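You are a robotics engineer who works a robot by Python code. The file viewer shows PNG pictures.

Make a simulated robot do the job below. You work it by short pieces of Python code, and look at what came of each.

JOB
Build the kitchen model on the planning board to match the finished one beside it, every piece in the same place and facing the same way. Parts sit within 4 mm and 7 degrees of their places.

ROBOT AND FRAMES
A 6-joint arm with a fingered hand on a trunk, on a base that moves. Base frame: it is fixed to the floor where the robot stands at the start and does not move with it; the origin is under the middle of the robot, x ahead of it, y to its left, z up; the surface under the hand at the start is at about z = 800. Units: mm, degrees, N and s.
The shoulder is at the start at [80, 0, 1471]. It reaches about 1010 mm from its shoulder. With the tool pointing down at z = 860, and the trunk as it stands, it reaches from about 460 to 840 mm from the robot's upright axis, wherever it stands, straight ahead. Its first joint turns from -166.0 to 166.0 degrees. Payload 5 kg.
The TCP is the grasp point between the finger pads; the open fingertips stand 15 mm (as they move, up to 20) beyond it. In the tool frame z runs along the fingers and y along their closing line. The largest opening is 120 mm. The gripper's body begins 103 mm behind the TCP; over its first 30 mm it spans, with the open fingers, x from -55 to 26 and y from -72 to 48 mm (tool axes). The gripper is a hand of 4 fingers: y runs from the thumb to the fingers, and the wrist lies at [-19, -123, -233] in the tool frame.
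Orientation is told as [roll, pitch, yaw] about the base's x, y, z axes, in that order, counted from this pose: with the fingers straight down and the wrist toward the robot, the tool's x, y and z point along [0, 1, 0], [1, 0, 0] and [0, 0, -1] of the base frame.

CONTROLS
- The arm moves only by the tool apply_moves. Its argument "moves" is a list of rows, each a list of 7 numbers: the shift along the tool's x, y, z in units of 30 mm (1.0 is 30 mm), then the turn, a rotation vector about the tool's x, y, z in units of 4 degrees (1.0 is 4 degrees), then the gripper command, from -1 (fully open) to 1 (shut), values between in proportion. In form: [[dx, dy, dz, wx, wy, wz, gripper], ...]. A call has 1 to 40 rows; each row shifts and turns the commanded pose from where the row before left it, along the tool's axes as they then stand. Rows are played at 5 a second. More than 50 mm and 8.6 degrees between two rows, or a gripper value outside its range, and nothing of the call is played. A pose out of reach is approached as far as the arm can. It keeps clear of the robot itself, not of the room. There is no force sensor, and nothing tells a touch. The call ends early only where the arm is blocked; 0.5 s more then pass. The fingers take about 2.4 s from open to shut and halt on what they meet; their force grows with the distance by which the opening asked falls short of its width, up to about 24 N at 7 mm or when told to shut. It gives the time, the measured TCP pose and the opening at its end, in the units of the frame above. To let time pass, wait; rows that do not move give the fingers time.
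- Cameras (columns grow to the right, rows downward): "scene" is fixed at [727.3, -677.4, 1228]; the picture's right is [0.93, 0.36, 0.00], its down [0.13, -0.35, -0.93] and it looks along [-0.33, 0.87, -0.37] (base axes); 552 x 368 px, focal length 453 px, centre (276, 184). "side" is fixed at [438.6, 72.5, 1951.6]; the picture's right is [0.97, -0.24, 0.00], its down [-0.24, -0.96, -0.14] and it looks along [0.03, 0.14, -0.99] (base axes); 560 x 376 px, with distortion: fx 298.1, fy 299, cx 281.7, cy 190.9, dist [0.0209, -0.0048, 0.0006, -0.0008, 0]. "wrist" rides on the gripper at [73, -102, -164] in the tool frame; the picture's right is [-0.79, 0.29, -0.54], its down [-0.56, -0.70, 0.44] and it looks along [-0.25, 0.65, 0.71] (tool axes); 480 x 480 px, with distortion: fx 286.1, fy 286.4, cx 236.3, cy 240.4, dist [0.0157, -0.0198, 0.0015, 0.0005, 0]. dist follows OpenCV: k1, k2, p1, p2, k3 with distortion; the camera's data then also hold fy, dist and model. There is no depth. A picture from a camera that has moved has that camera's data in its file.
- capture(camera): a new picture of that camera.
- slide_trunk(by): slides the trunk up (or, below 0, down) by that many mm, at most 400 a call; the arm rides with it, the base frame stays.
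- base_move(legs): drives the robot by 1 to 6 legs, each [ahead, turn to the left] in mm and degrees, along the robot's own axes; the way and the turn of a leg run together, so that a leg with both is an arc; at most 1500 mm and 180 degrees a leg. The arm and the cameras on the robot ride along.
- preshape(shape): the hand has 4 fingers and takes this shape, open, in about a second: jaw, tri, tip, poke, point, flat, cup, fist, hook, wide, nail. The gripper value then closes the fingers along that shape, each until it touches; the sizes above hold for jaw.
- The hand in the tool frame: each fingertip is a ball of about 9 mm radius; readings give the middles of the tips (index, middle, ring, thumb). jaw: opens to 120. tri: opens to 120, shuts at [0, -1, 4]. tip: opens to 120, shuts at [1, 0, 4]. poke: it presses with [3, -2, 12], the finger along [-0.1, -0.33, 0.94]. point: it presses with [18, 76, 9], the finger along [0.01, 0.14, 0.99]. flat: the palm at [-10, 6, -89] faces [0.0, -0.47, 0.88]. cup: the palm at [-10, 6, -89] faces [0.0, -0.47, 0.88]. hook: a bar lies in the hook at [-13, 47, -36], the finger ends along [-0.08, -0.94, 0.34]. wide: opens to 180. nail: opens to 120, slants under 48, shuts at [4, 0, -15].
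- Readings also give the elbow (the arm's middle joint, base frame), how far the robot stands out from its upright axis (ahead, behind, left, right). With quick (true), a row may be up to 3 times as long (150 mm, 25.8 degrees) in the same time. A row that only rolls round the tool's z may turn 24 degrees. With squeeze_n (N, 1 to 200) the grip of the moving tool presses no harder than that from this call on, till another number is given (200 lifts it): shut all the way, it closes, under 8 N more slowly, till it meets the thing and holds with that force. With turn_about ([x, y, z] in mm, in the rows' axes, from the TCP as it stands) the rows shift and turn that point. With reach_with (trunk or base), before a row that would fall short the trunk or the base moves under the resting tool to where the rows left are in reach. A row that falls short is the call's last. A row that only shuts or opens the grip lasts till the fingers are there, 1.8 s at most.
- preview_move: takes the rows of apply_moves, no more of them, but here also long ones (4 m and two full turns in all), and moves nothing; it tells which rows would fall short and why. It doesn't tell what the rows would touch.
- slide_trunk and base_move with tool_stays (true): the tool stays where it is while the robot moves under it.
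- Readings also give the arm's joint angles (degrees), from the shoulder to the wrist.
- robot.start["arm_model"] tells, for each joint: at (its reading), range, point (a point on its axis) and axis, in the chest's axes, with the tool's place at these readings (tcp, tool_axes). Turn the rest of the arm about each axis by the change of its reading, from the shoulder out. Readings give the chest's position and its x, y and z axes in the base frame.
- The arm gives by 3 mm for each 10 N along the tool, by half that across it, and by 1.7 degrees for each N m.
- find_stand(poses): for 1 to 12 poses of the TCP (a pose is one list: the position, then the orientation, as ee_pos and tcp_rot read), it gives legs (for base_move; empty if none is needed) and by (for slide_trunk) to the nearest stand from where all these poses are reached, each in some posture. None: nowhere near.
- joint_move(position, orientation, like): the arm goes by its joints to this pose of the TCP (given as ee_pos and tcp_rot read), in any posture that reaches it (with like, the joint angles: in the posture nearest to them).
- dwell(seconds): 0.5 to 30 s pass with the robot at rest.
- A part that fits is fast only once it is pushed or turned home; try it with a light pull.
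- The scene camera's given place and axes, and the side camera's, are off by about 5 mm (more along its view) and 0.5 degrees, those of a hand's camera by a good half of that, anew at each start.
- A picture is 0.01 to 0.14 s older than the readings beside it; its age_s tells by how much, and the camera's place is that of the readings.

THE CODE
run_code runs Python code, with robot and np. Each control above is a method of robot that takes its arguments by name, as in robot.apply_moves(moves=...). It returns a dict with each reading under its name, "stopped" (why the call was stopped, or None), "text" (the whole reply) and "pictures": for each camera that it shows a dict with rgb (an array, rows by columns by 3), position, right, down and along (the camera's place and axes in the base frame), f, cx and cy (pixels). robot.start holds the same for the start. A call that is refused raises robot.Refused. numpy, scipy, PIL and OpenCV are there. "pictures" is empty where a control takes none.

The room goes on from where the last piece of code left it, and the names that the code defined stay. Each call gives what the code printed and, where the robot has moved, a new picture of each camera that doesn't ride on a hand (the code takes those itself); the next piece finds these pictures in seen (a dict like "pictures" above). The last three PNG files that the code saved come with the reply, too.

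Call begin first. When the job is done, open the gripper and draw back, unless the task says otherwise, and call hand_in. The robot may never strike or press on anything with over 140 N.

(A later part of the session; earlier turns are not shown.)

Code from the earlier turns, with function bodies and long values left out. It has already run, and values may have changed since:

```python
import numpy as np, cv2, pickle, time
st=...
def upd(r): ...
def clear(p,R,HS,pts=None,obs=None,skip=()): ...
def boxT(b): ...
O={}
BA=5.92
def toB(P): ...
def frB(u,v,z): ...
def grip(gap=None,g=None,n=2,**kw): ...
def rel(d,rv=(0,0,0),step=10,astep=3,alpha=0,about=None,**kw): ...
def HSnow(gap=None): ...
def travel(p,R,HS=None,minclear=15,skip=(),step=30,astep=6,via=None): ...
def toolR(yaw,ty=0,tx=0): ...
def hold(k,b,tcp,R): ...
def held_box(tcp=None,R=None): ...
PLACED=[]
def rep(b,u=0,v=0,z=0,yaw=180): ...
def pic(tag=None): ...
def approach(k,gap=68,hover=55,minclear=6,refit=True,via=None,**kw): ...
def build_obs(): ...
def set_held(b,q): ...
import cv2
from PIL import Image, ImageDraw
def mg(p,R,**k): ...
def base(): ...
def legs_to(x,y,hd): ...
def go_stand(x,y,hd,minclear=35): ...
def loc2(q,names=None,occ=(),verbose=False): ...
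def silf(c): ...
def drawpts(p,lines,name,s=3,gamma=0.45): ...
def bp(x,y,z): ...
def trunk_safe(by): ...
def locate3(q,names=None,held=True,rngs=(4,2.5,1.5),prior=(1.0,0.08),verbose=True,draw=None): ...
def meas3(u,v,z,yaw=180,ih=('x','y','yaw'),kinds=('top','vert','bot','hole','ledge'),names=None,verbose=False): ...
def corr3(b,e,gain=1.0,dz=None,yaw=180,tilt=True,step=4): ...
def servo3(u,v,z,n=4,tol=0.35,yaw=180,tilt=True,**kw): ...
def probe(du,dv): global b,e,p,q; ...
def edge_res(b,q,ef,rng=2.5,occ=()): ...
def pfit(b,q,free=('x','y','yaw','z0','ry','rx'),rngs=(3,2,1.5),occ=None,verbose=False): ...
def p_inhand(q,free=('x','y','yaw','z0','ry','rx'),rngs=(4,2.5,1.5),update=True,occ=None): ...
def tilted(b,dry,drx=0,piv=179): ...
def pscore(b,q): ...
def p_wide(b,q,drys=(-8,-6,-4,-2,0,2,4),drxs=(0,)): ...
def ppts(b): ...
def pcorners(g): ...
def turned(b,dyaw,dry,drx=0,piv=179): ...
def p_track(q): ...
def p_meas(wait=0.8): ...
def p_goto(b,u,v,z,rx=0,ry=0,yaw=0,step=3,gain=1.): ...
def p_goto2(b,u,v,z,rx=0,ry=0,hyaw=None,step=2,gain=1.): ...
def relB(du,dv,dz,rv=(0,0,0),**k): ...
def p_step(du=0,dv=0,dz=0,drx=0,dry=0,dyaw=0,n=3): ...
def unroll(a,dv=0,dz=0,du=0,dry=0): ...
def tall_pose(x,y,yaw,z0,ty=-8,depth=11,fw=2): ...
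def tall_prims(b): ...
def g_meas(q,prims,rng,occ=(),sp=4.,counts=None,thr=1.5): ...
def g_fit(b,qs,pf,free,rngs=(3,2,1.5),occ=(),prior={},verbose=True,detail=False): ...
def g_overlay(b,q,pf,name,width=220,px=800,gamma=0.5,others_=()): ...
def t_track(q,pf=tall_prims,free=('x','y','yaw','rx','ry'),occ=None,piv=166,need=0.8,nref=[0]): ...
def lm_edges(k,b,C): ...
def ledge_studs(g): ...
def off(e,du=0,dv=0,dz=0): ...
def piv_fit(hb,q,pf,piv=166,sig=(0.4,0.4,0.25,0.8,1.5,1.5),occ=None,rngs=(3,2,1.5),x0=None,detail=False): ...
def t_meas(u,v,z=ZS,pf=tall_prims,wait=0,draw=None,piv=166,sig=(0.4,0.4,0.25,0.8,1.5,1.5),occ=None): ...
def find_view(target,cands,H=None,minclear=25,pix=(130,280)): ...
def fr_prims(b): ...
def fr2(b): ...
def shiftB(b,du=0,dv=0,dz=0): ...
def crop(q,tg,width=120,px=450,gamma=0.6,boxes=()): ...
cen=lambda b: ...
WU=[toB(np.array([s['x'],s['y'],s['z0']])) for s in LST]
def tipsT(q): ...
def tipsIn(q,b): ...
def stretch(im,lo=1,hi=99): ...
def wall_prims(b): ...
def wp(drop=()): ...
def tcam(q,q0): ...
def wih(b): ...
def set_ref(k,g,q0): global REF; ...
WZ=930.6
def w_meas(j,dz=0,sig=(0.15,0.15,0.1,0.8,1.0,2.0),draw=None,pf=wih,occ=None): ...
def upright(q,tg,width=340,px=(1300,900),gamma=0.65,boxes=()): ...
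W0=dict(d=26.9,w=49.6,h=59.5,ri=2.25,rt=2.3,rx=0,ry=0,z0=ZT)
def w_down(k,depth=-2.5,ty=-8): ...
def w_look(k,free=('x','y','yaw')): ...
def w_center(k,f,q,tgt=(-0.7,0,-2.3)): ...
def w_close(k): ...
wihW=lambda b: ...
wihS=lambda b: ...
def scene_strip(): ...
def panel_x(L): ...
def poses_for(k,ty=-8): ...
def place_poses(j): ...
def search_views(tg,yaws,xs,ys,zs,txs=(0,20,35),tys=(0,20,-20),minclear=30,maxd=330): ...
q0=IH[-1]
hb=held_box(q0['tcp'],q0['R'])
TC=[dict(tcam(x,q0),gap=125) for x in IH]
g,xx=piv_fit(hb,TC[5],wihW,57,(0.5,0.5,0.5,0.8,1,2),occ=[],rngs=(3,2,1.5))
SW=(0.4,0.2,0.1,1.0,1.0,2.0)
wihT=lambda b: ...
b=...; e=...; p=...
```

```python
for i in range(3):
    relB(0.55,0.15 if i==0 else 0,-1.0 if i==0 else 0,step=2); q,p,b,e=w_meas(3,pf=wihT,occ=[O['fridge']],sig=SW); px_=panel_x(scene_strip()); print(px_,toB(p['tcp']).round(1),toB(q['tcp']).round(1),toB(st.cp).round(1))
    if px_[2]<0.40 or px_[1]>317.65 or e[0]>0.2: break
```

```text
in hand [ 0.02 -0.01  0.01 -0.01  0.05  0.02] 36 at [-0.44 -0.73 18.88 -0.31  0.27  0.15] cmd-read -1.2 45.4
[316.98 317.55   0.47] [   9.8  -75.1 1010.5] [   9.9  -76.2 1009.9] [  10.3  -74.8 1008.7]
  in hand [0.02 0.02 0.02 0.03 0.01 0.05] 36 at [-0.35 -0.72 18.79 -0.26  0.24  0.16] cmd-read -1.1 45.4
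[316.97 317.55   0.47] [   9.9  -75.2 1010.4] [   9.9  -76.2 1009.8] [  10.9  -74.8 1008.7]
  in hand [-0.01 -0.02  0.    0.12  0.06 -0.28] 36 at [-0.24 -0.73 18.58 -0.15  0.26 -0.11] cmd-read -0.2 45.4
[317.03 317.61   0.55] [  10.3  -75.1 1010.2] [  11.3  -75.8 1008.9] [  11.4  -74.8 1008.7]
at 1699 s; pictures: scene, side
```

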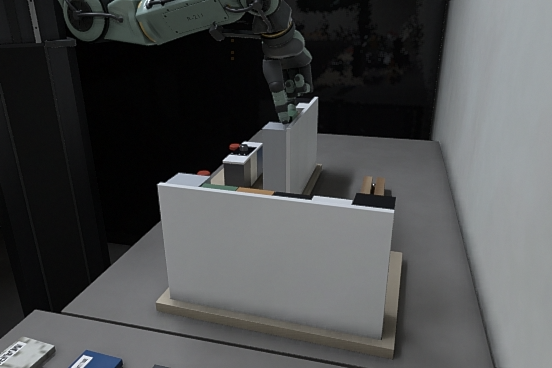

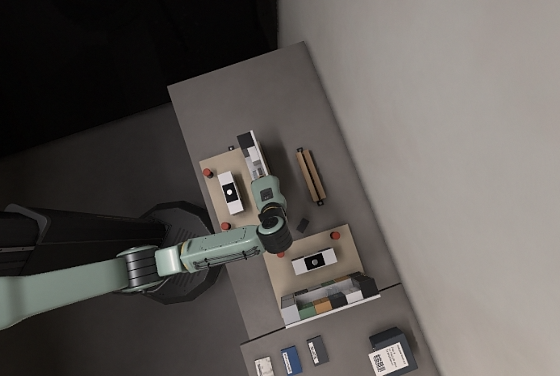

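```python
relB(0,0.2,1.6,step=2); q,p,b,e=w_meas(3,pf=wihT,occ=[O['fridge']],sig=SW); px_=panel_x(scene_strip()); print(px_,toB(p['tcp']).round(1),toB(q['tcp']).round(1),toB(st.cp).round(1))
Image.fromarray(crop(p,cen(b),width=170,px=900,boxes=[b])).save('a.png')
im=robot.capture(camera='scene')['pictures']['scene']['rgb']; Image.fromarray(cv2.resize((255*(im[85:150,255:320]/255.)**0.6).astype(np.uint8),None,fx=12,fy=12,interpolation=cv2.INTER_CUBIC)).save('b.png')
```

```text
in hand [-0.05 -0.01  0.    0.04  0.09 -0.77] 36 at [-0.85 -0.4  18.94 -0.23  0.19 -0.62] cmd-read 0.0 45.4
[316.99 317.6    0.51] [  10.2  -74.9 1010.5] [  11.1  -75.5 1010.3] [  11.4  -74.6 1010.3]
at 1699 s; pictures: scene, side, a.png, b.png
```

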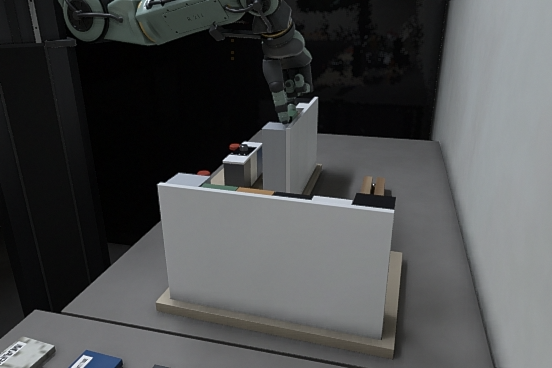

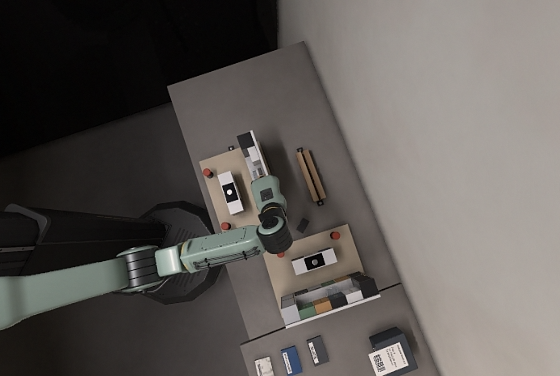

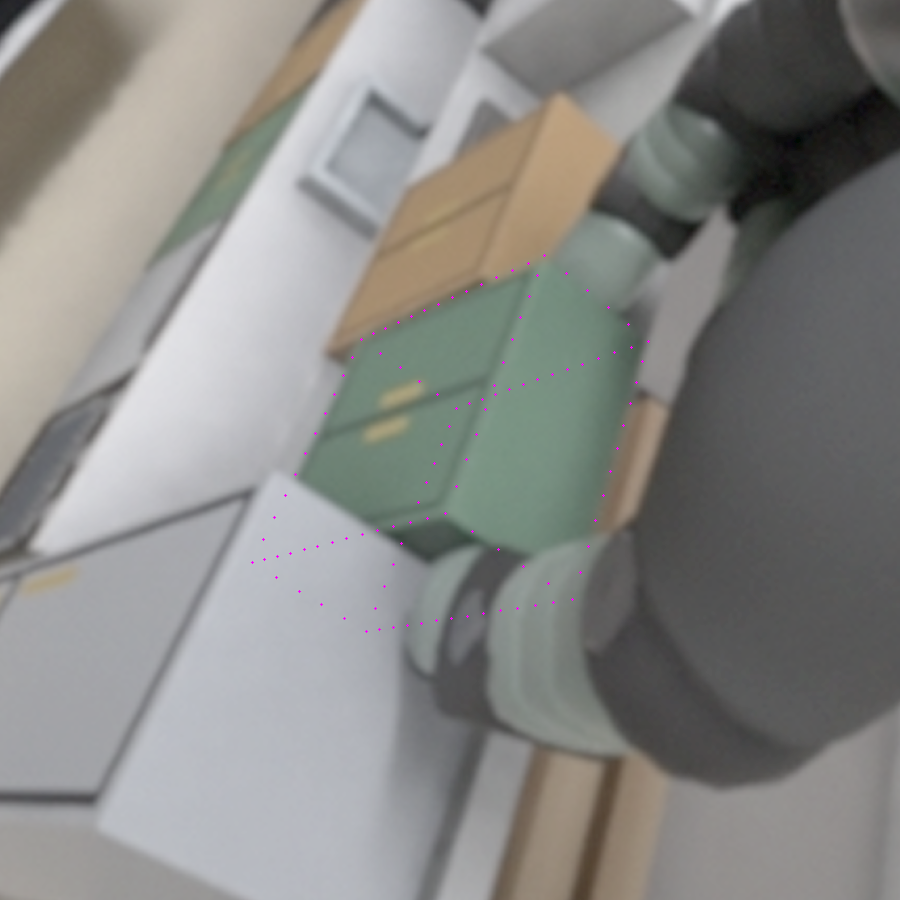

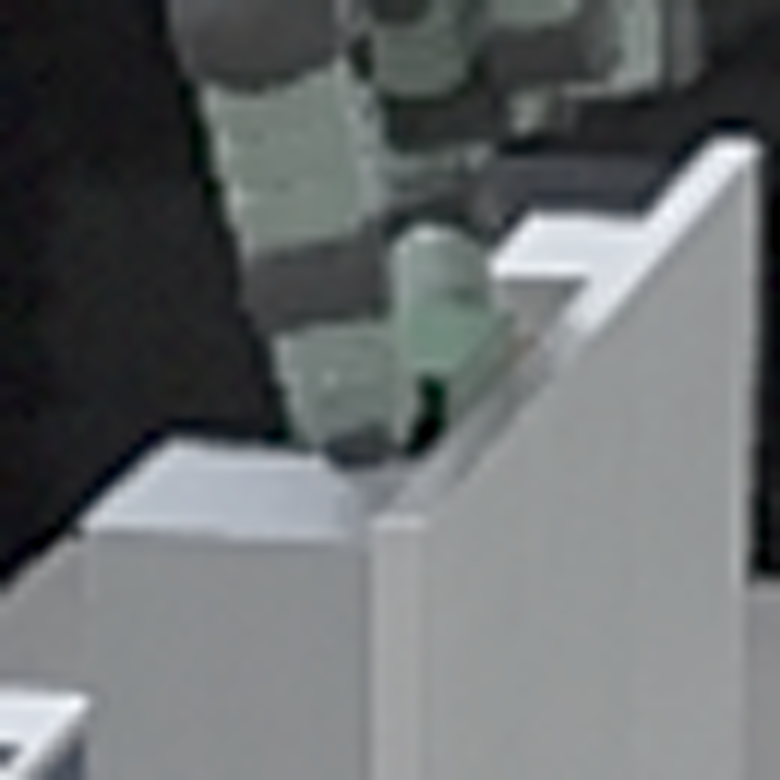

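```python
corr3(dict(b,ry=b['ry']-0.4),off(e,-0.5,-0.3,e[2]),step=2)
q,p,b,e=w_meas(3,pf=wihT,occ=[O['fridge']],sig=SW); px_=panel_x(scene_strip()); print(px_,toB(p['tcp']).round(1),toB(q['tcp']).round(1),toB(st.cp).round(1))
```

```text
in hand [ 0.05 -0.09 -0.01  0.21  0.26 -0.48] 29 at [-0.22  0.32 19.16 -0.1   0.2   0.55] cmd-read 1.0 45.4
[316.97 317.54   0.47] [   9.5  -74.1 1010.8] [  10.3  -74.3 1009.3] [  10.7  -74.7 1010.3]
at 1700 s; pictures: scene, side
```

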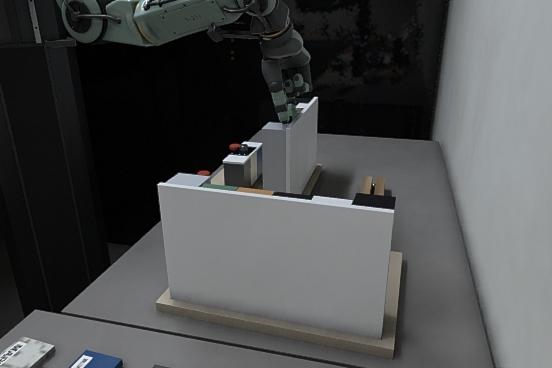

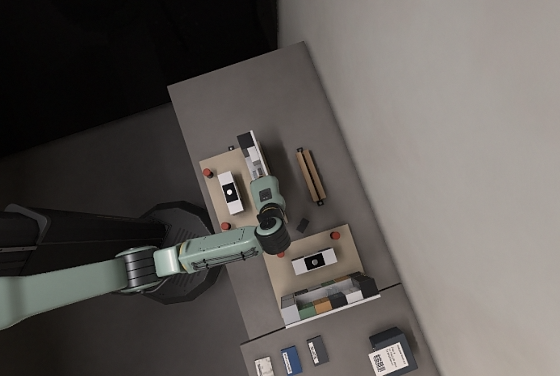

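```python
relB(0,-0.5,0,step=2)
q,p,b,e=w_meas(3,pf=wihT,occ=[O['fridge']],sig=SW); px_=panel_x(scene_strip()); print(px_)
if -0.6<e[0]<0.5 and -0.8<e[1]<0.45 and px_[1]<317.7:
    grip(52.5,n=3); q=pic(); print('released',panel_x(scene_strip()))
    st.held=None; P_=frB(WU[3][0],WU[3][1],WZ); O['w_green']=dict(b,x=P_[0],y=P_[1],z0=WZ,yaw=BA+180,rx=0,ry=0)
    p=locate3(q); Image.fromarray(crop(p,cen(O['w_green']),width=170,px=900,boxes=[O['w_green']])).save('a.png')
```

```text
in hand [ 0.01 -0.04 -0.01  0.24  0.07 -0.31] 32 at [-0.35 -0.14 19.13 -0.04 -0.04  0.73] cmd-read -0.0 45.2
[316.95 317.55   0.47]
released [316.96 317.55   0.46]
loc3 n 577 e [-0.59  0.89  0.35  0.07  0.12  0.12] mad 0.29 {'board': 71, 'dark': 15, 'orange': 13, 'top_isl': 55, 'top_long': 58, 'panel': 100, 'tallK': 68, 'fridge': 68, 'w_orange': 53, 'w_white': 76}
at 1704 s; pictures: scene, side, a.png
```

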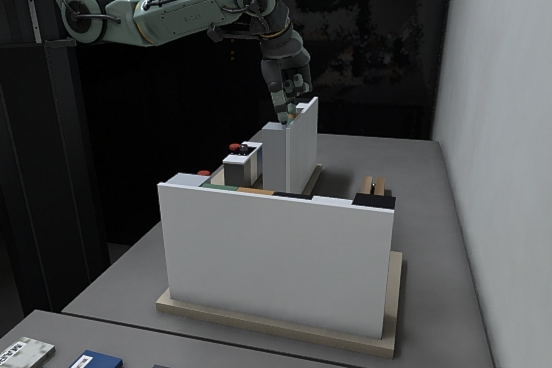

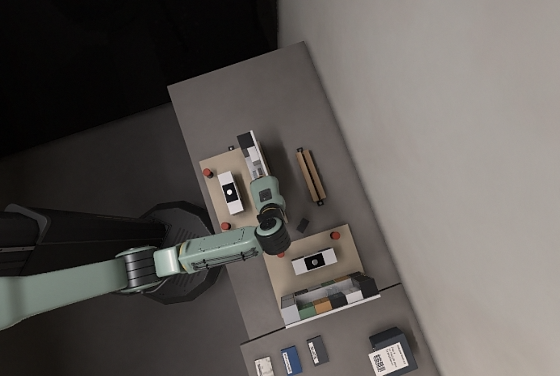

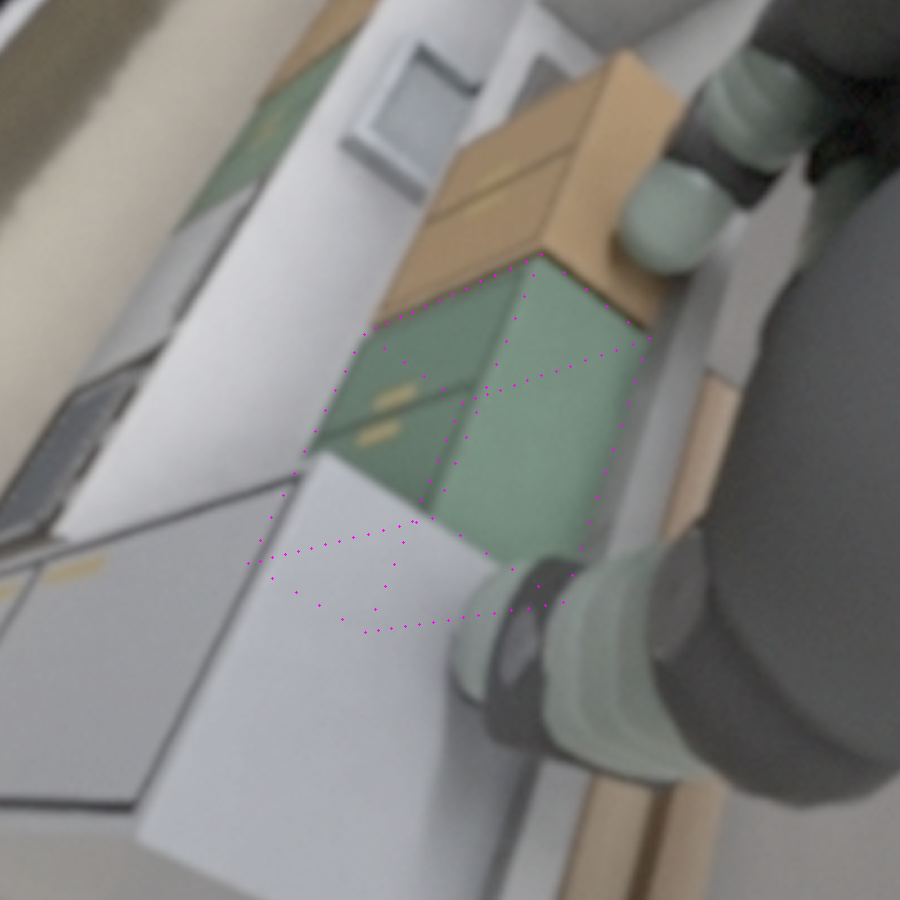

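```python
PLACED.append('w_green'); build_obs()
relB(-0.5,0,8,step=4); relB(-3,0,35,step=12); grip(66)
pg,Rg=approach('w_dark',gap=66,hover=45,ang=90,ty=-8,depth=-1.5,via=[(frB(40,-200,1060),toolR(60,-8,0))])
q=pic(); 
def dark_prims(b): return [p for i,p in enumerate(wall_prims(b)) if i not in(1,9)]
g=g_fit(dict(O['w_dark'],**W0,pol=1),[q],dark_prims,('x','y','yaw'),detail=True)
Image.fromarray(np.hstack([stretch(crop(q,cen(g),width=120,px=700),0.5,90),g_overlay(g,q,wall_prims,'t.png',width=120,px=700,gamma=0.4)])).save('a.png')
```

```text
grasp clear 28.4 panel marg 33.8
{'x': 519.35, 'y': 78.69, 'yaw': 133.71} n 148 views 1 mad 0.23
 seen-known [-1.19 -1.01 -1.24]
{'x': 519.31, 'y': 78.55, 'yaw': 135.1} n [53] good 44 mad 0.17
    {0: (9, 0.1), 1: (8, -0.59), 2: (4, -0.76), 3: (10, -0.13), 4: (9, 0.3), 5: (5, 0.04), 6: (3, -0.01), 7: (5, -0.17)}
at 1711 s; pictures: scene, side, pre.png, t.png, a.png
```

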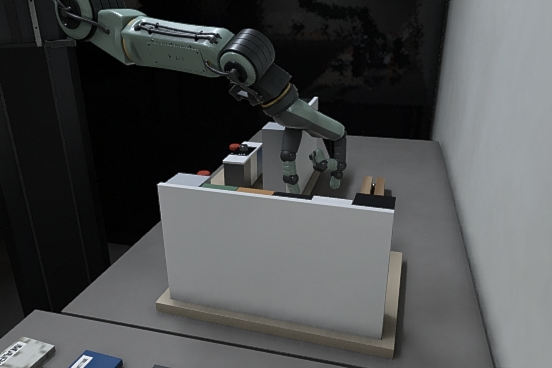

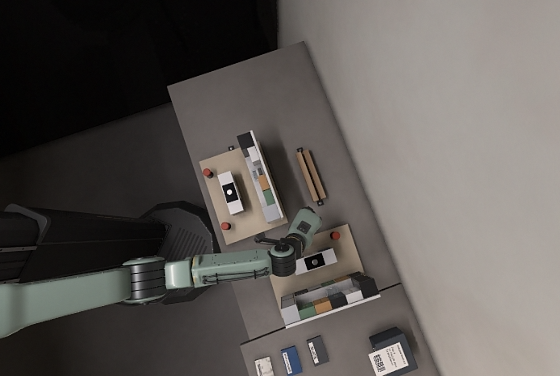

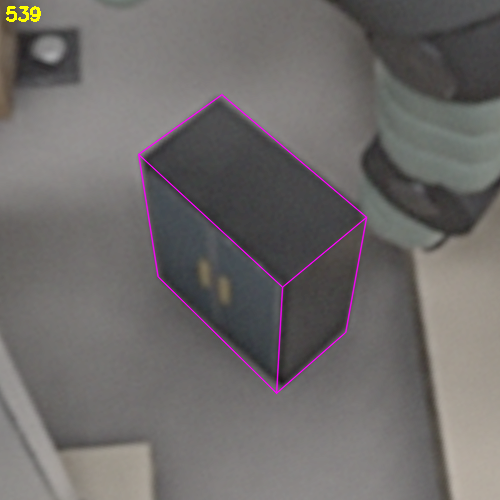

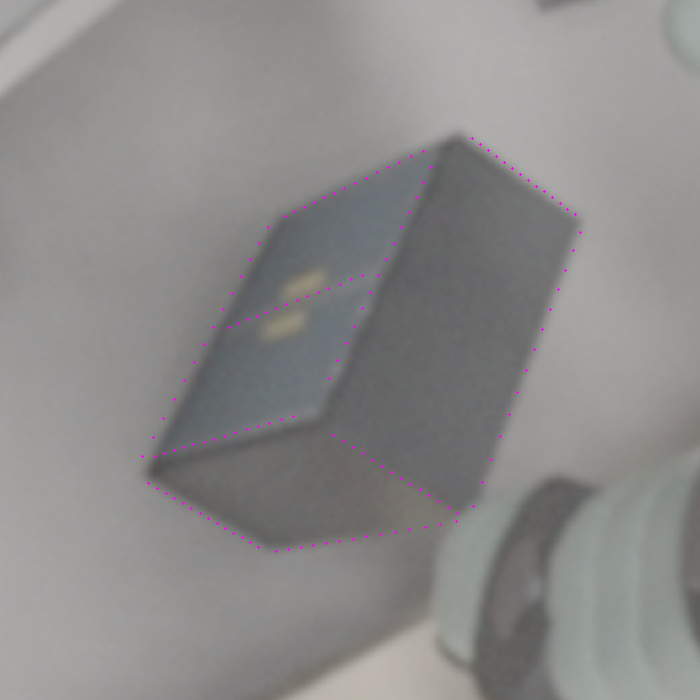

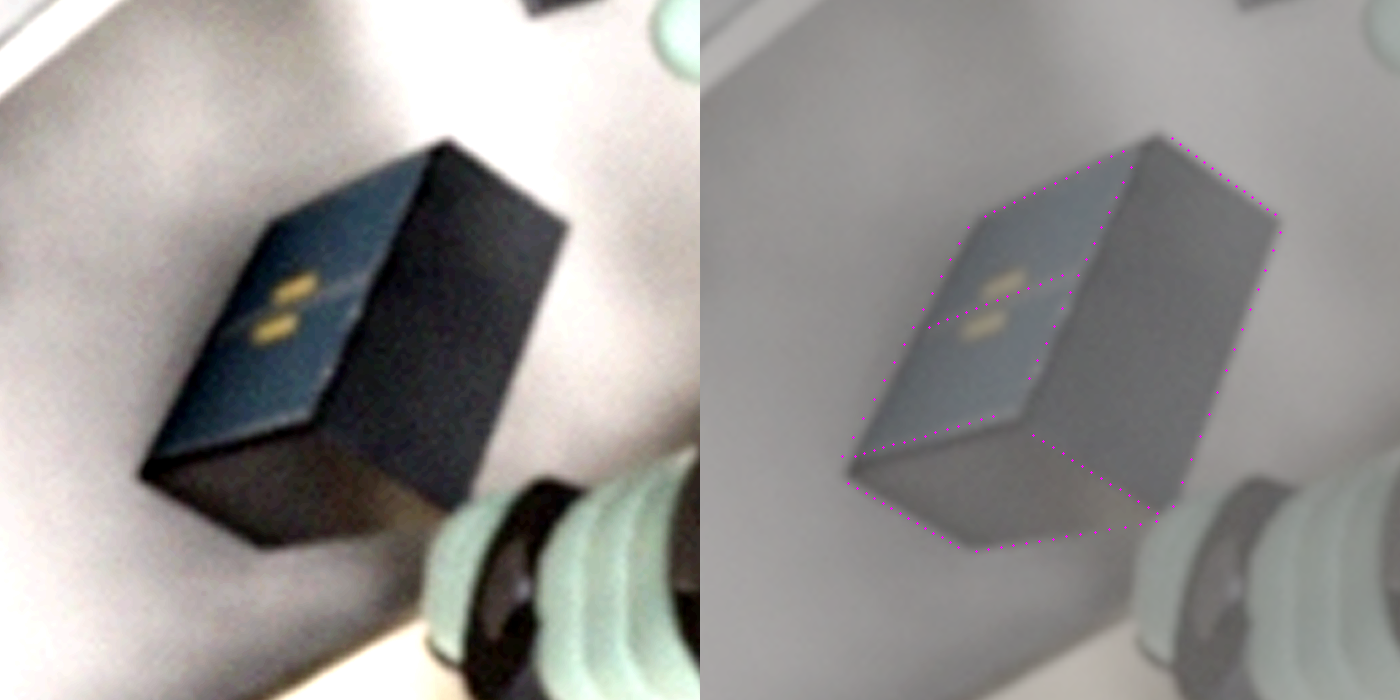

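```python
def wihD(b):
    P=wih(b); P[0]=('edge',)+P[0][1:3]+(0,); P[2]=('edge',)+P[2][1:3]+(0,); return [p for i,p in enumerate(P) if i not in(3,7)]
def wD_full(b):
    P=wihD(b); Q=wall_prims(b); return P[:3]+[Q[4],Q[5],Q[6],Q[8],Q[9]]
g=g_fit(dict(g,ri=1.6,rt=1.6,li=0),[q],wD_full,('x','y','yaw','ri','rt'),detail=True)
O['w_dark']=dict(g)
def w_look(k,free=('x','y','yaw')):
    q=pic(); f=g_fit(O[k],[dict(q,gap=125)],wihD,free,rngs=(4,2.5,1.5),detail=True); print('tips',tipsIn(q,f),q['gap'],'read-cmd',(q['tcp']-st.cp).round(1))
    g_overlay(f,q,wihD,'a.png',width=130,px=700,gamma=0.45); return q,f
q,f=w_down('w_dark',depth=-1.5)
Rb,c=boxT(f); print(((q['tcp']+q['R']@np.array([0,-.5,4.7])-c)@Rb-[0,0,f['h']]).round(1))
```

```text
{'x': 519.64, 'y': 78.32, 'yaw': 135.87, 'ri': 1.89, 'rt': 1.8} n [67] good 67 mad 0.09
    {0: (9, -0.03), 1: (12, -0.1), 2: (8, 0.01), 3: (9, 0.09), 4: (9, -0.13), 5: (5, 0.09), 6: (5, -0.05), 7: (10, 0.05)}
(np.float64(29.067723912172738), 'panel') 33.48822932338427
{'x': 520.14, 'y': 79.06, 'yaw': 136.1} n [61] good 59 mad 0.09
    {0: (10, -0.03), 1: (12, -0.03), 2: (8, -0.1), 3: (2, -0.1), 4: (9, 0.06), 5: (5, -0.57), 6: (5, 0.1), 7: (10, 0.05)}
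tips [[-0.7, -37.3, -3.8], [0.2, 38.8, -2.3]] 57.6 read-cmd [ 0.5  0.6 -0.3]
[-0.2  0.3 -3.5]
at 1715 s; pictures: scene, side, a.png
```

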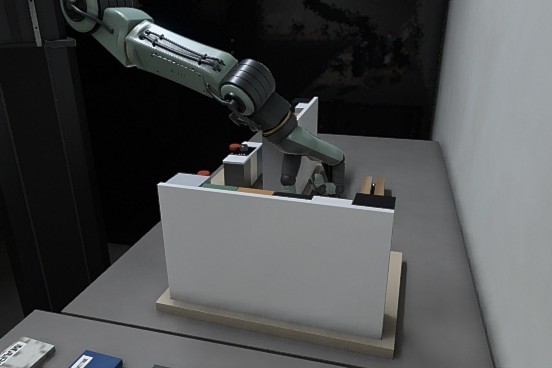

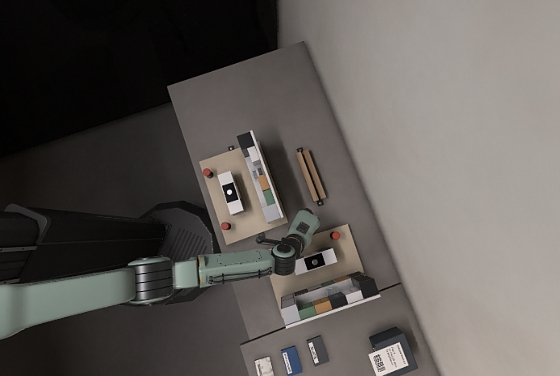

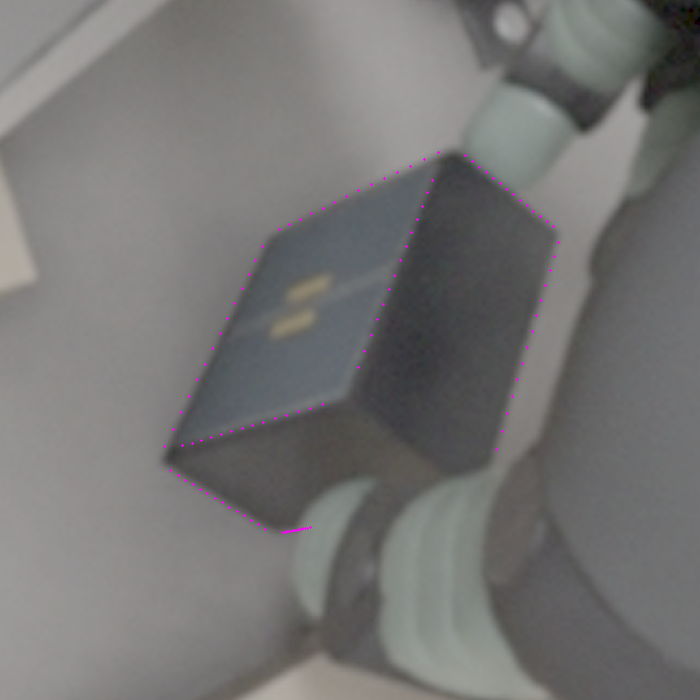

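```python
O['w_dark']=dict(f); rel(Rb@np.array([-0.6,0,0]),step=2)
grip(53); grip(45.5,squeeze_n=200,n=4); q,f=w_look('w_dark'); O['w_dark']=dict(f)
hold('w_dark',f,q['tcp'],q['R']); build_obs()
rel([0,0,8],step=3); upd(robot.dwell(seconds=1.0)); q=pic(); hb=held_box(q['tcp'],q['R'])
g,x=piv_fit(hb,dict(q,gap=125),wihD,57,(0.5,0.5,0.5,0.8,1,2),rngs=(3,2,1.5),detail=True); print(tipsIn(q,g),q['gap'])
g_overlay(g,q,wihD,'a.png',width=130,px=700,gamma=0.45)
```

```text
{'x': 519.73, 'y': 78.46, 'yaw': 136.13} n [61] good 61 mad 0.09
    {0: (10, -0.02), 1: (12, -0.09), 2: (8, -0.09), 3: (3, 0.03), 4: (8, -0.1), 5: (5, -0.18), 6: (5, -0.05), 7: (10, 0.0)}
tips [[-1.5, -34.2, -4.3], [-0.8, 32.4, -3.6]] 45.1 read-cmd [ 0.7  0.4 -0.5]
    [ 0.16 -0.11  0.01 -0.23  0.11  0.5 ] 60 {0: (10, -0.03), 1: (12, -0.15), 2: (8, -0.08), 3: (3, 0.1), 4: (8, -0.05), 5: (5, -0.33), 6: (5, -0.05), 7: (10, -0.05)}
[[-0.7, -34.3, -3.9], [-1.1, 31.4, -3.4]] 45.7
at 1722 s; pictures: scene, side, a.png
```

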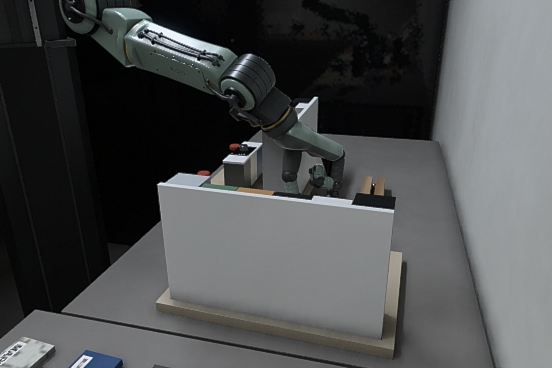

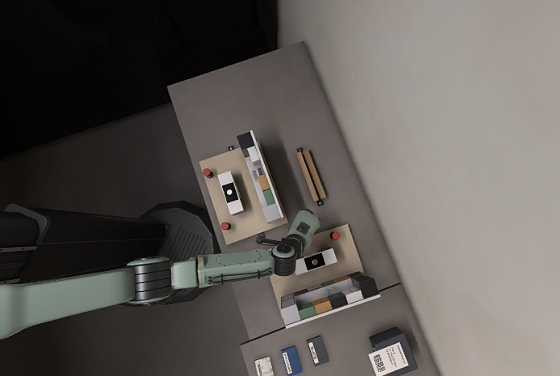

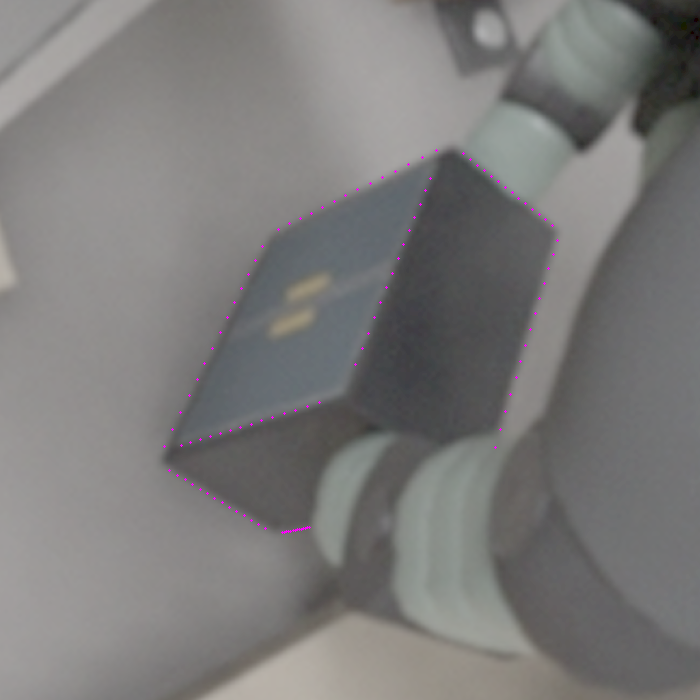

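```python
set_ref('w_dark',g,q); IH=[q]
way=[(st.cp+[0,0,90],st.cR),(st.cp+[0,0,215],st.cR),(frB(10,-130,1082),toolR(70,-8,0)),(frB(-5,-40,1078),toolR(90,-8,0)),(frB(2,25.5,1068),toolR(96,-8,0))]
for P_,R_ in way: print(round(mg(P_,R_),1),clear(P_,R_,HSnow()))
for P_,R_ in way:
    travel(P_,R_,minclear=9,step=18,astep=3); IH.append(pic())
q0=IH[-1]; hb=held_box(q0['tcp'],q0['R']); TC=[dict(tcam(x,q0),gap=125) for x in IH]
Image.fromarray(np.vstack([np.hstack([crop(x,cen(hb),width=110,px=560,boxes=[hb],gamma=0.5) for x in TC[i:i+3]]) for i in (0,3)])).save('a.png')
for x in TC:
    g,xx=piv_fit(hb,x,wihD,57,(0.5,0.5,0.5,0.8,1,2),occ=[],rngs=(3,2,1.5),detail=True)
print([np.round(np.array(x['tips'])[[0,3],1],2).tolist() for x in IH],st.held['ct'])
g=g_fit(hb,TC[1:5],wihD,('x','y','z0','yaw','rx','ry'),prior={'rx':0.7}); print(tipsIn(q0,g),tipsIn(q0,hb))
```

```text
41.0 (np.float64(58.03322567319159), 'panel')
29.8 (np.float64(65.92942613208773), 'panel')
16.7 (np.float64(23.46151372160952), 'panel')
12.3 (np.float64(23.584923838497144), 'panel')
15.4 (np.float64(12.632141890036586), 'panel')
    [ 0.02  0.04 -0.04 -0.01  0.03 -0.01] 60 {0: (10, -0.04), 1: (12, -0.14), 2: (8, -0.09), 3: (3, 0.1), 4: (8, -0.05), 5: (5, -0.34), 6: (5, -0.05), 7: (10, -0.05)}
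    [-0.19 -0.02 -0.19  0.26  0.11  0.1 ] 59 {0: (10, -0.01), 1: (12, -0.03), 2: (8, -0.02), 3: (1, -0.02), 4: (8, -0.11), 5: (5, -0.13), 6: (5, 0.06), 7: (10, -0.05)}
    [-0.01 -0.12 -0.28 -0.03  0.2   0.12] 57 {0: (10, -0.0), 1: (12, -0.13), 2: (8, -0.09), 3: (3, 0.56), 4: (8, -0.03), 5: (5, -0.08), 6: (5, 0.1), 7: (10, -0.03)}
    [ 0.16 -0.23 -0.56  0.    0.08  0.23] 58 {0: (10, -0.04), 1: (10, -0.2), 2: (8, -0.08), 3: (3, 0.3), 4: (8, -0.08), 5: (5, -0.05), 6: (5, 0.01), 7: (10, 0.03)}
    [-0.1  -0.48 -0.02  0.3   0.46 -0.07] 59 {0: (10, -0.05), 1: (12, -0.03), 2: (8, -0.14), 3: (3, 0.55), 4: (9, 0.01), 5: (5, -0.26), 6: (5, 0.07), 7: (10, -0.03)}
    [ 0.   -0.27 -0.22  0.43  0.37 -0.02] 59 {0: (10, -0.03), 1: (11, -0.14), 2: (8, -0.16), 3: (3, 0.17), 4: (9, 0.04), 5: (5, -0.23), 6: (5, -0.15), 7: (10, -0.21)}
[[33.3, -32.4], [33.4, -31.5], [32.8, -32.5], [32.9, -33.2], [31.8, -33.0], [31.8, -33.0]] [ 7.94 -1.1  59.94]
{'x': 407.25, 'y': 293.47, 'z0': 1008.15, 'yaw': 186.1, 'rx': 0.36, 'ry': 0.96} n [59, 60, 59, 61] good 232 mad 0.17
[[-1.1, -32.9, -4.0], [0.0, 31.9, -2.4]] [[-0.9, -32.8, -4.4], [-0.0, 32.0, -2.7]]
at 1733 s; pictures: scene, side, a.png
```

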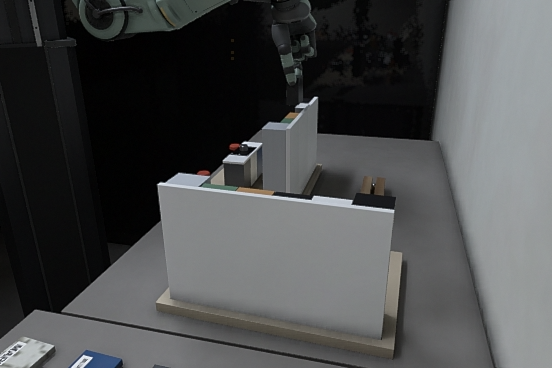

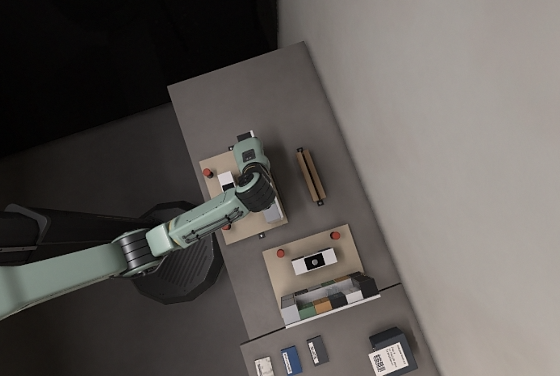

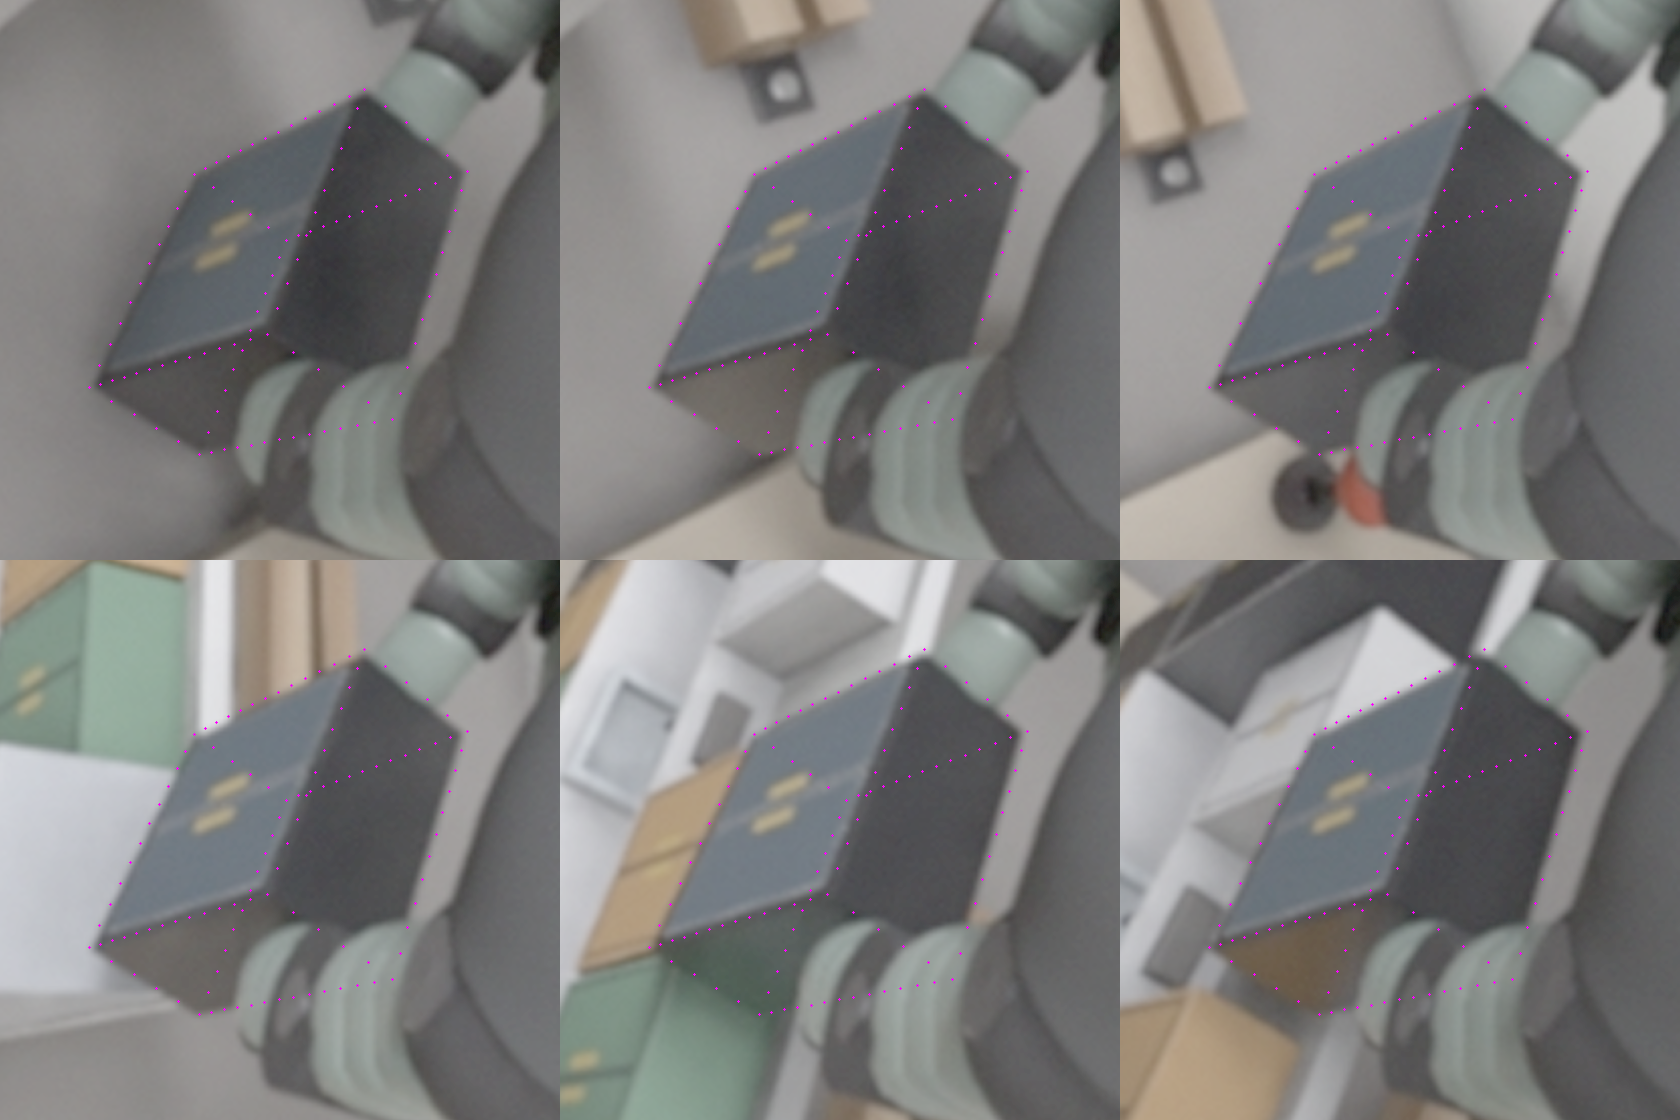

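```python
g,xx=piv_fit(hb,TC[5],wihD,57,(0.5,0.3,0.3,0.8,1,2),occ=[],rngs=(3,2,1.5)); st.held['b']=dict(g); set_held(g,q0); REF=dict(st.held)
q,p,b,e=w_meas(1,pf=wihD,occ=[],sig=SW)
corr3(dict(b,ry=b['ry']-0.3),off(e,-5,0,68),step=4)
q,p,b,e=w_meas(1,pf=wihD,occ=[],sig=SW,draw='b.png')
for k,j,sel in (('w_white',0,(0,2,3,6,7,8)),('w_orange',2,(2,3,5,6))):
    g=g_fit(O[k],[p],lambda b_:[x for i,x in enumerate(wall_prims(b_)) if i in sel],('x','y','yaw'),occ=[b]+[o for n_,o in O.items() if n_!=k],detail=True); print(k,rep(g,WU[j][0],WU[j][1],WZ))
```

```text
in hand [-0.01 -0.1  -0.02 -0.86 -0.15 -0.21] 59 at [-9.13 -0.12 77.53 -0.32  0.5   0.36] cmd-read -0.5 47.0
loc3 n 416 e [ 1.12  1.23  0.25 -0.01  0.29  0.11] mad 0.31 {'board': 39, 'orange': 12, 'top_isl': 23, 'oven': 12, 'top_long': 58, 'panel': 68, 'tallK': 71, 'w_orange': 64, 'w_white': 38, 'w_green': 31}
  in hand [-0.2  -0.03 -0.   -0.23 -0.37 -0.29] 57 at [-5.99  0.5  67.78  0.83 -0.21  0.12] cmd-read 0.2 46.6
{'x': 409.66, 'y': 346.53, 'yaw': 187.15} n [25] good 22 mad 0.28
    {0: (2, 0.65), 1: (6, 0.01), 2: (10, -0.13), 3: (4, -0.36), 5: (3, 0.28)}
w_white [-0.48  0.01  0.    1.23  0.    0.  ]
{'x': 420.22, 'y': 245.38, 'yaw': 186.52} n [34] good 34 mad 0.19
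    {0: (8, 0.32), 1: (10, -0.01), 2: (11, -0.21), 3: (5, -0.09)}
w_orange [-0.61  0.41  0.    0.6   0.    0.  ]
at 1735 s; pictures: scene, side, b.png
```

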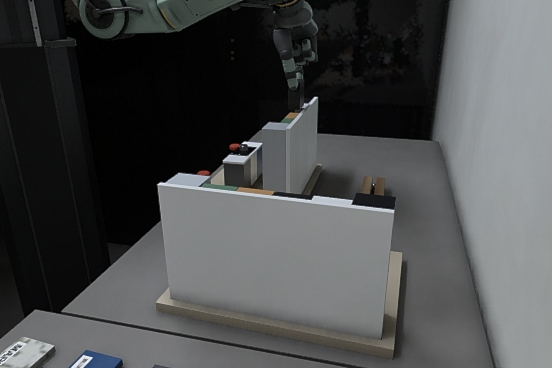

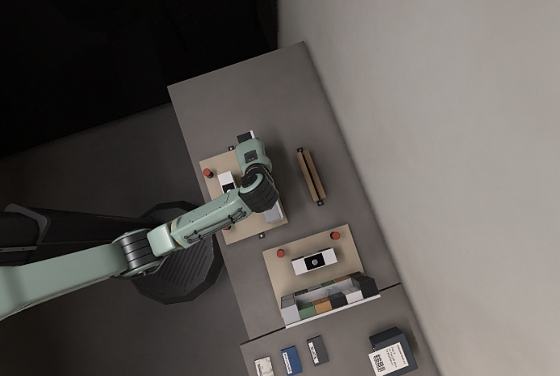

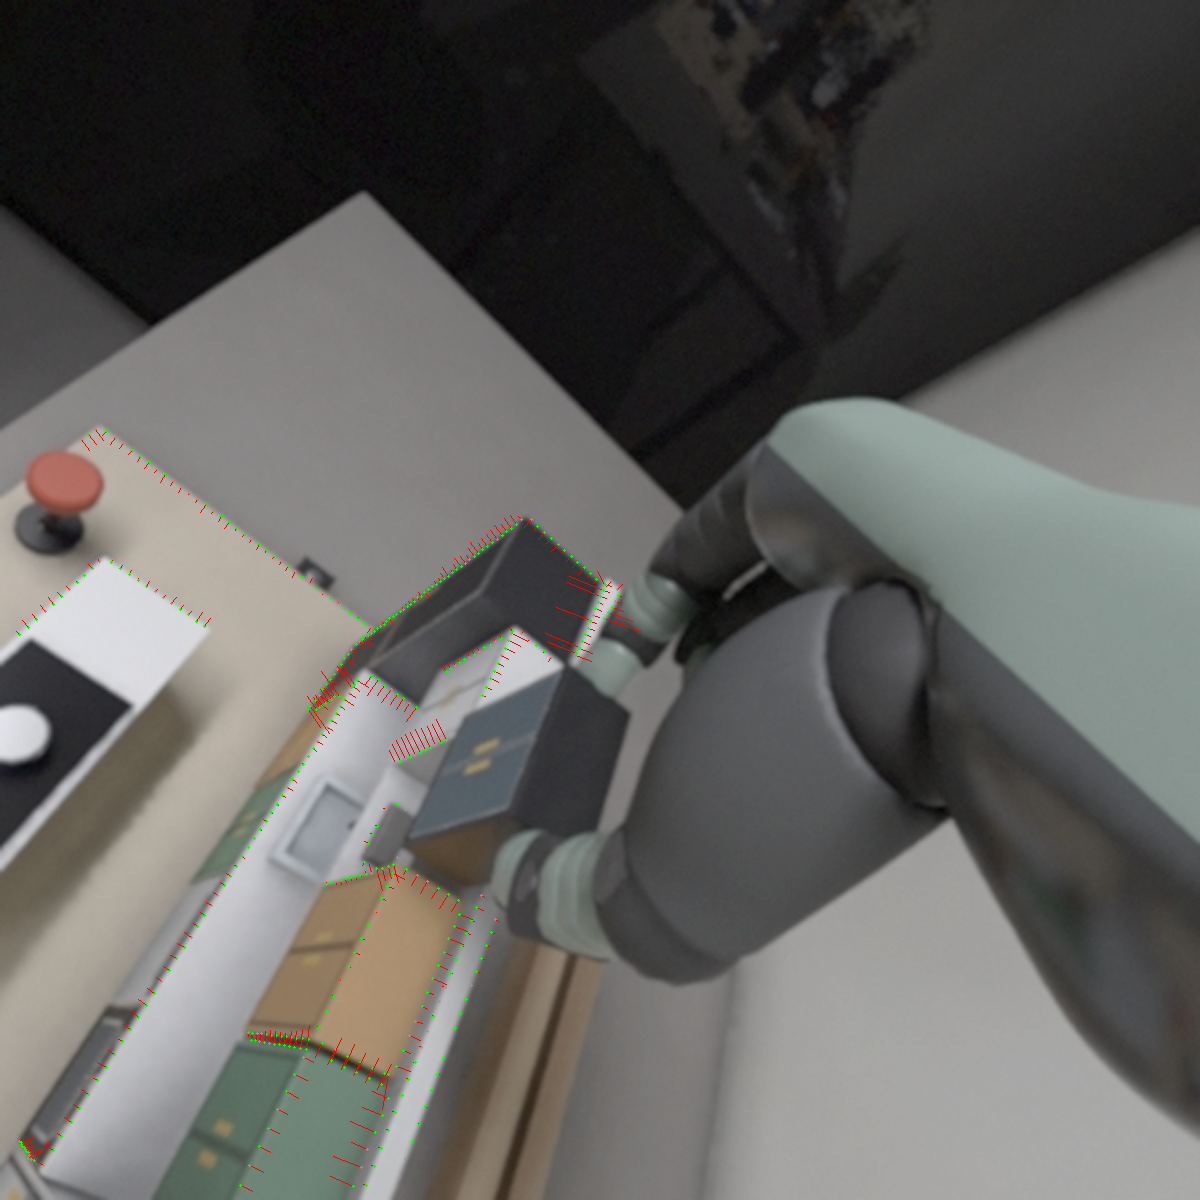

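```python
corr3(dict(b,yaw=b['yaw']-0.3),off(e,-5,0.2,64),step=3,tilt=False)
OC=[O['w_orange']]
q,p,b,e=w_meas(1,pf=wihD,occ=OC,sig=SW)
for dz in (61,55,44):
    relB(0,0.6*(0.2-e[1]),dz-e[2],step=3); q,p,b,e=w_meas(1,pf=wihD,occ=OC,sig=SW)
    if abs(e[1]-0.2)>1.0 or abs(e[2]-dz)>2: print('stop'); break
print(panel_x(scene_strip()))
Image.fromarray(crop(p,cen(b),width=170,px=900,boxes=[b],gamma=0.5)).save('a.png')
```

```text
in hand [-0.62 -0.46 -0.03 -0.28  1.2  -0.3 ] 55 at [-4.99 -1.98 64.36  0.28  1.38  0.11] cmd-read -0.8 45.0
  in hand [ 0.02 -0.13 -0.02 -0.62  0.18 -0.29] 56 at [-4.34  0.51 61.76 -0.07  0.35  0.1 ] cmd-read -1.7 44.7
  in hand [-0.04  0.21  0.01 -0.61 -2.95  1.9 ] 33 at [-1.77  3.92 54.78 -0.02 -2.81  2.28] cmd-read -1.0 44.7
stop
[317.02 317.53   0.47]
at 1740 s; pictures: scene, side, a.png
```

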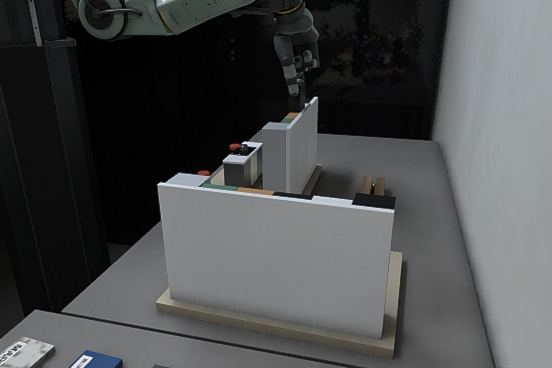

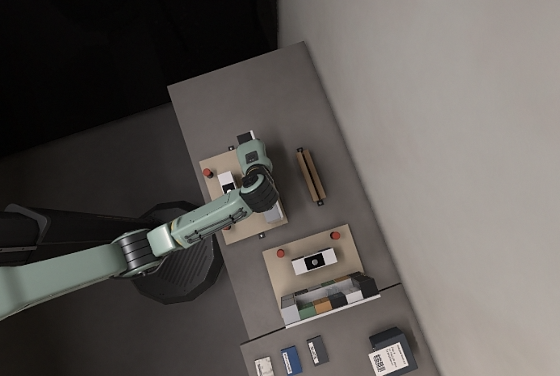

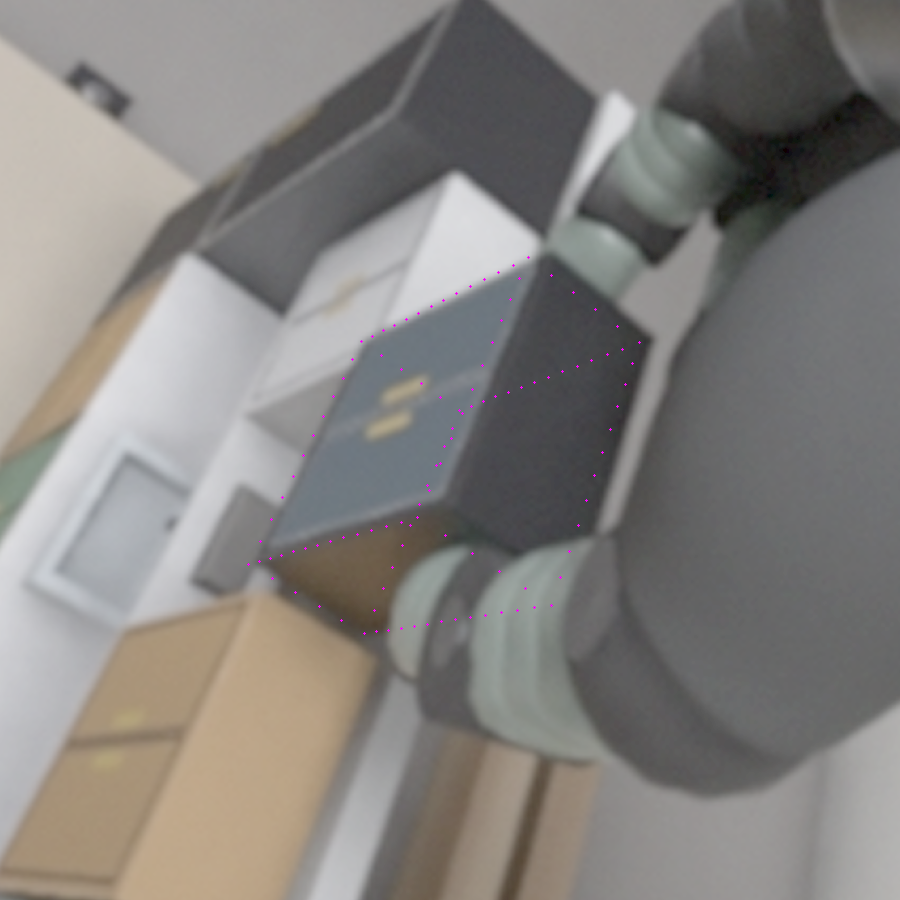

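```python
st.held=dict(REF); hb=held_box(q['tcp'],q['R'])
best=None
for dz in (0,3,5,7):
    g,x=piv_fit(hb,dict(q,gap=125),wihD,57,(1.5,0.7,5,1.5,2,3),occ=[],rngs=(3,2,1.5),x0=[0,0,dz,0,0,0],detail=True)
    if best is None or g['_n']>best[0]['_n']: best=(g,x)
set_held(best[0],q); print(rep(held_box(p['tcp'],p['R']),WU[1][0],WU[1][1],WZ))
relB(0,0,12,step=3); q=pic(); hb=held_box(q['tcp'],q['R'])
g,x=piv_fit(hb,dict(q,gap=125),wihD,57,(1.5,0.7,2,1.5,2,3),occ=[],rngs=(4,2.5,1.5),detail=True); print(tipsIn(q,g),q['gap'])
g_overlay(g,q,wihD,'a.png',width=170,px=900,gamma=0.5); print(panel_x(scene_strip()))
```

```text
[-0.16  0.04  5.79 -1.16 -0.48 -0.28] 51 {0: (10, 0.01), 1: (12, -0.04), 2: (8, -0.06), 3: (2, 0.06), 4: (9, 0.09), 5: (1, -0.18), 6: (1, -0.05), 7: (10, -0.03)}
    [-0.3  -0.02  6.24 -1.13 -0.47 -0.28] 55 {0: (10, -0.09), 1: (12, -0.19), 2: (8, -0.11), 3: (2, 0.34), 4: (9, 0.03), 5: (5, -0.28), 6: (1, -0.09), 7: (10, -0.13)}
    [-0.29 -0.02  6.24 -1.13 -0.48 -0.29] 54 {0: (10, -0.09), 1: (12, -0.19), 2: (8, -0.11), 3: (2, 0.35), 4: (9, 0.03), 5: (5, -0.28), 6: (1, -0.09), 7: (10, -0.13)}
    [-0.29 -0.02  6.24 -1.12 -0.48 -0.29] 55 {0: (10, -0.09), 1: (12, -0.19), 2: (8, -0.11), 3: (2, 0.37), 4: (9, 0.03), 5: (5, -0.29), 6: (1, -0.09), 7: (10, -0.13)}
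[-4.18  1.26 60.9  -0.54 -0.33  0.09]
    [-0.13  0.06 -0.17 -0.13  0.02  0.24] 57 {0: (10, -0.04), 1: (12, -0.1), 2: (8, -0.06), 3: (2, 0.25), 4: (9, -0.05), 5: (5, -0.29), 6: (4, 0.02), 7: (10, -0.13)}
[[-0.7, -34.5, -9.1], [-1.6, 31.6, -8.5]] 44.4
[317.   317.54   0.47]
at 1741 s; pictures: scene, side, a.png
```

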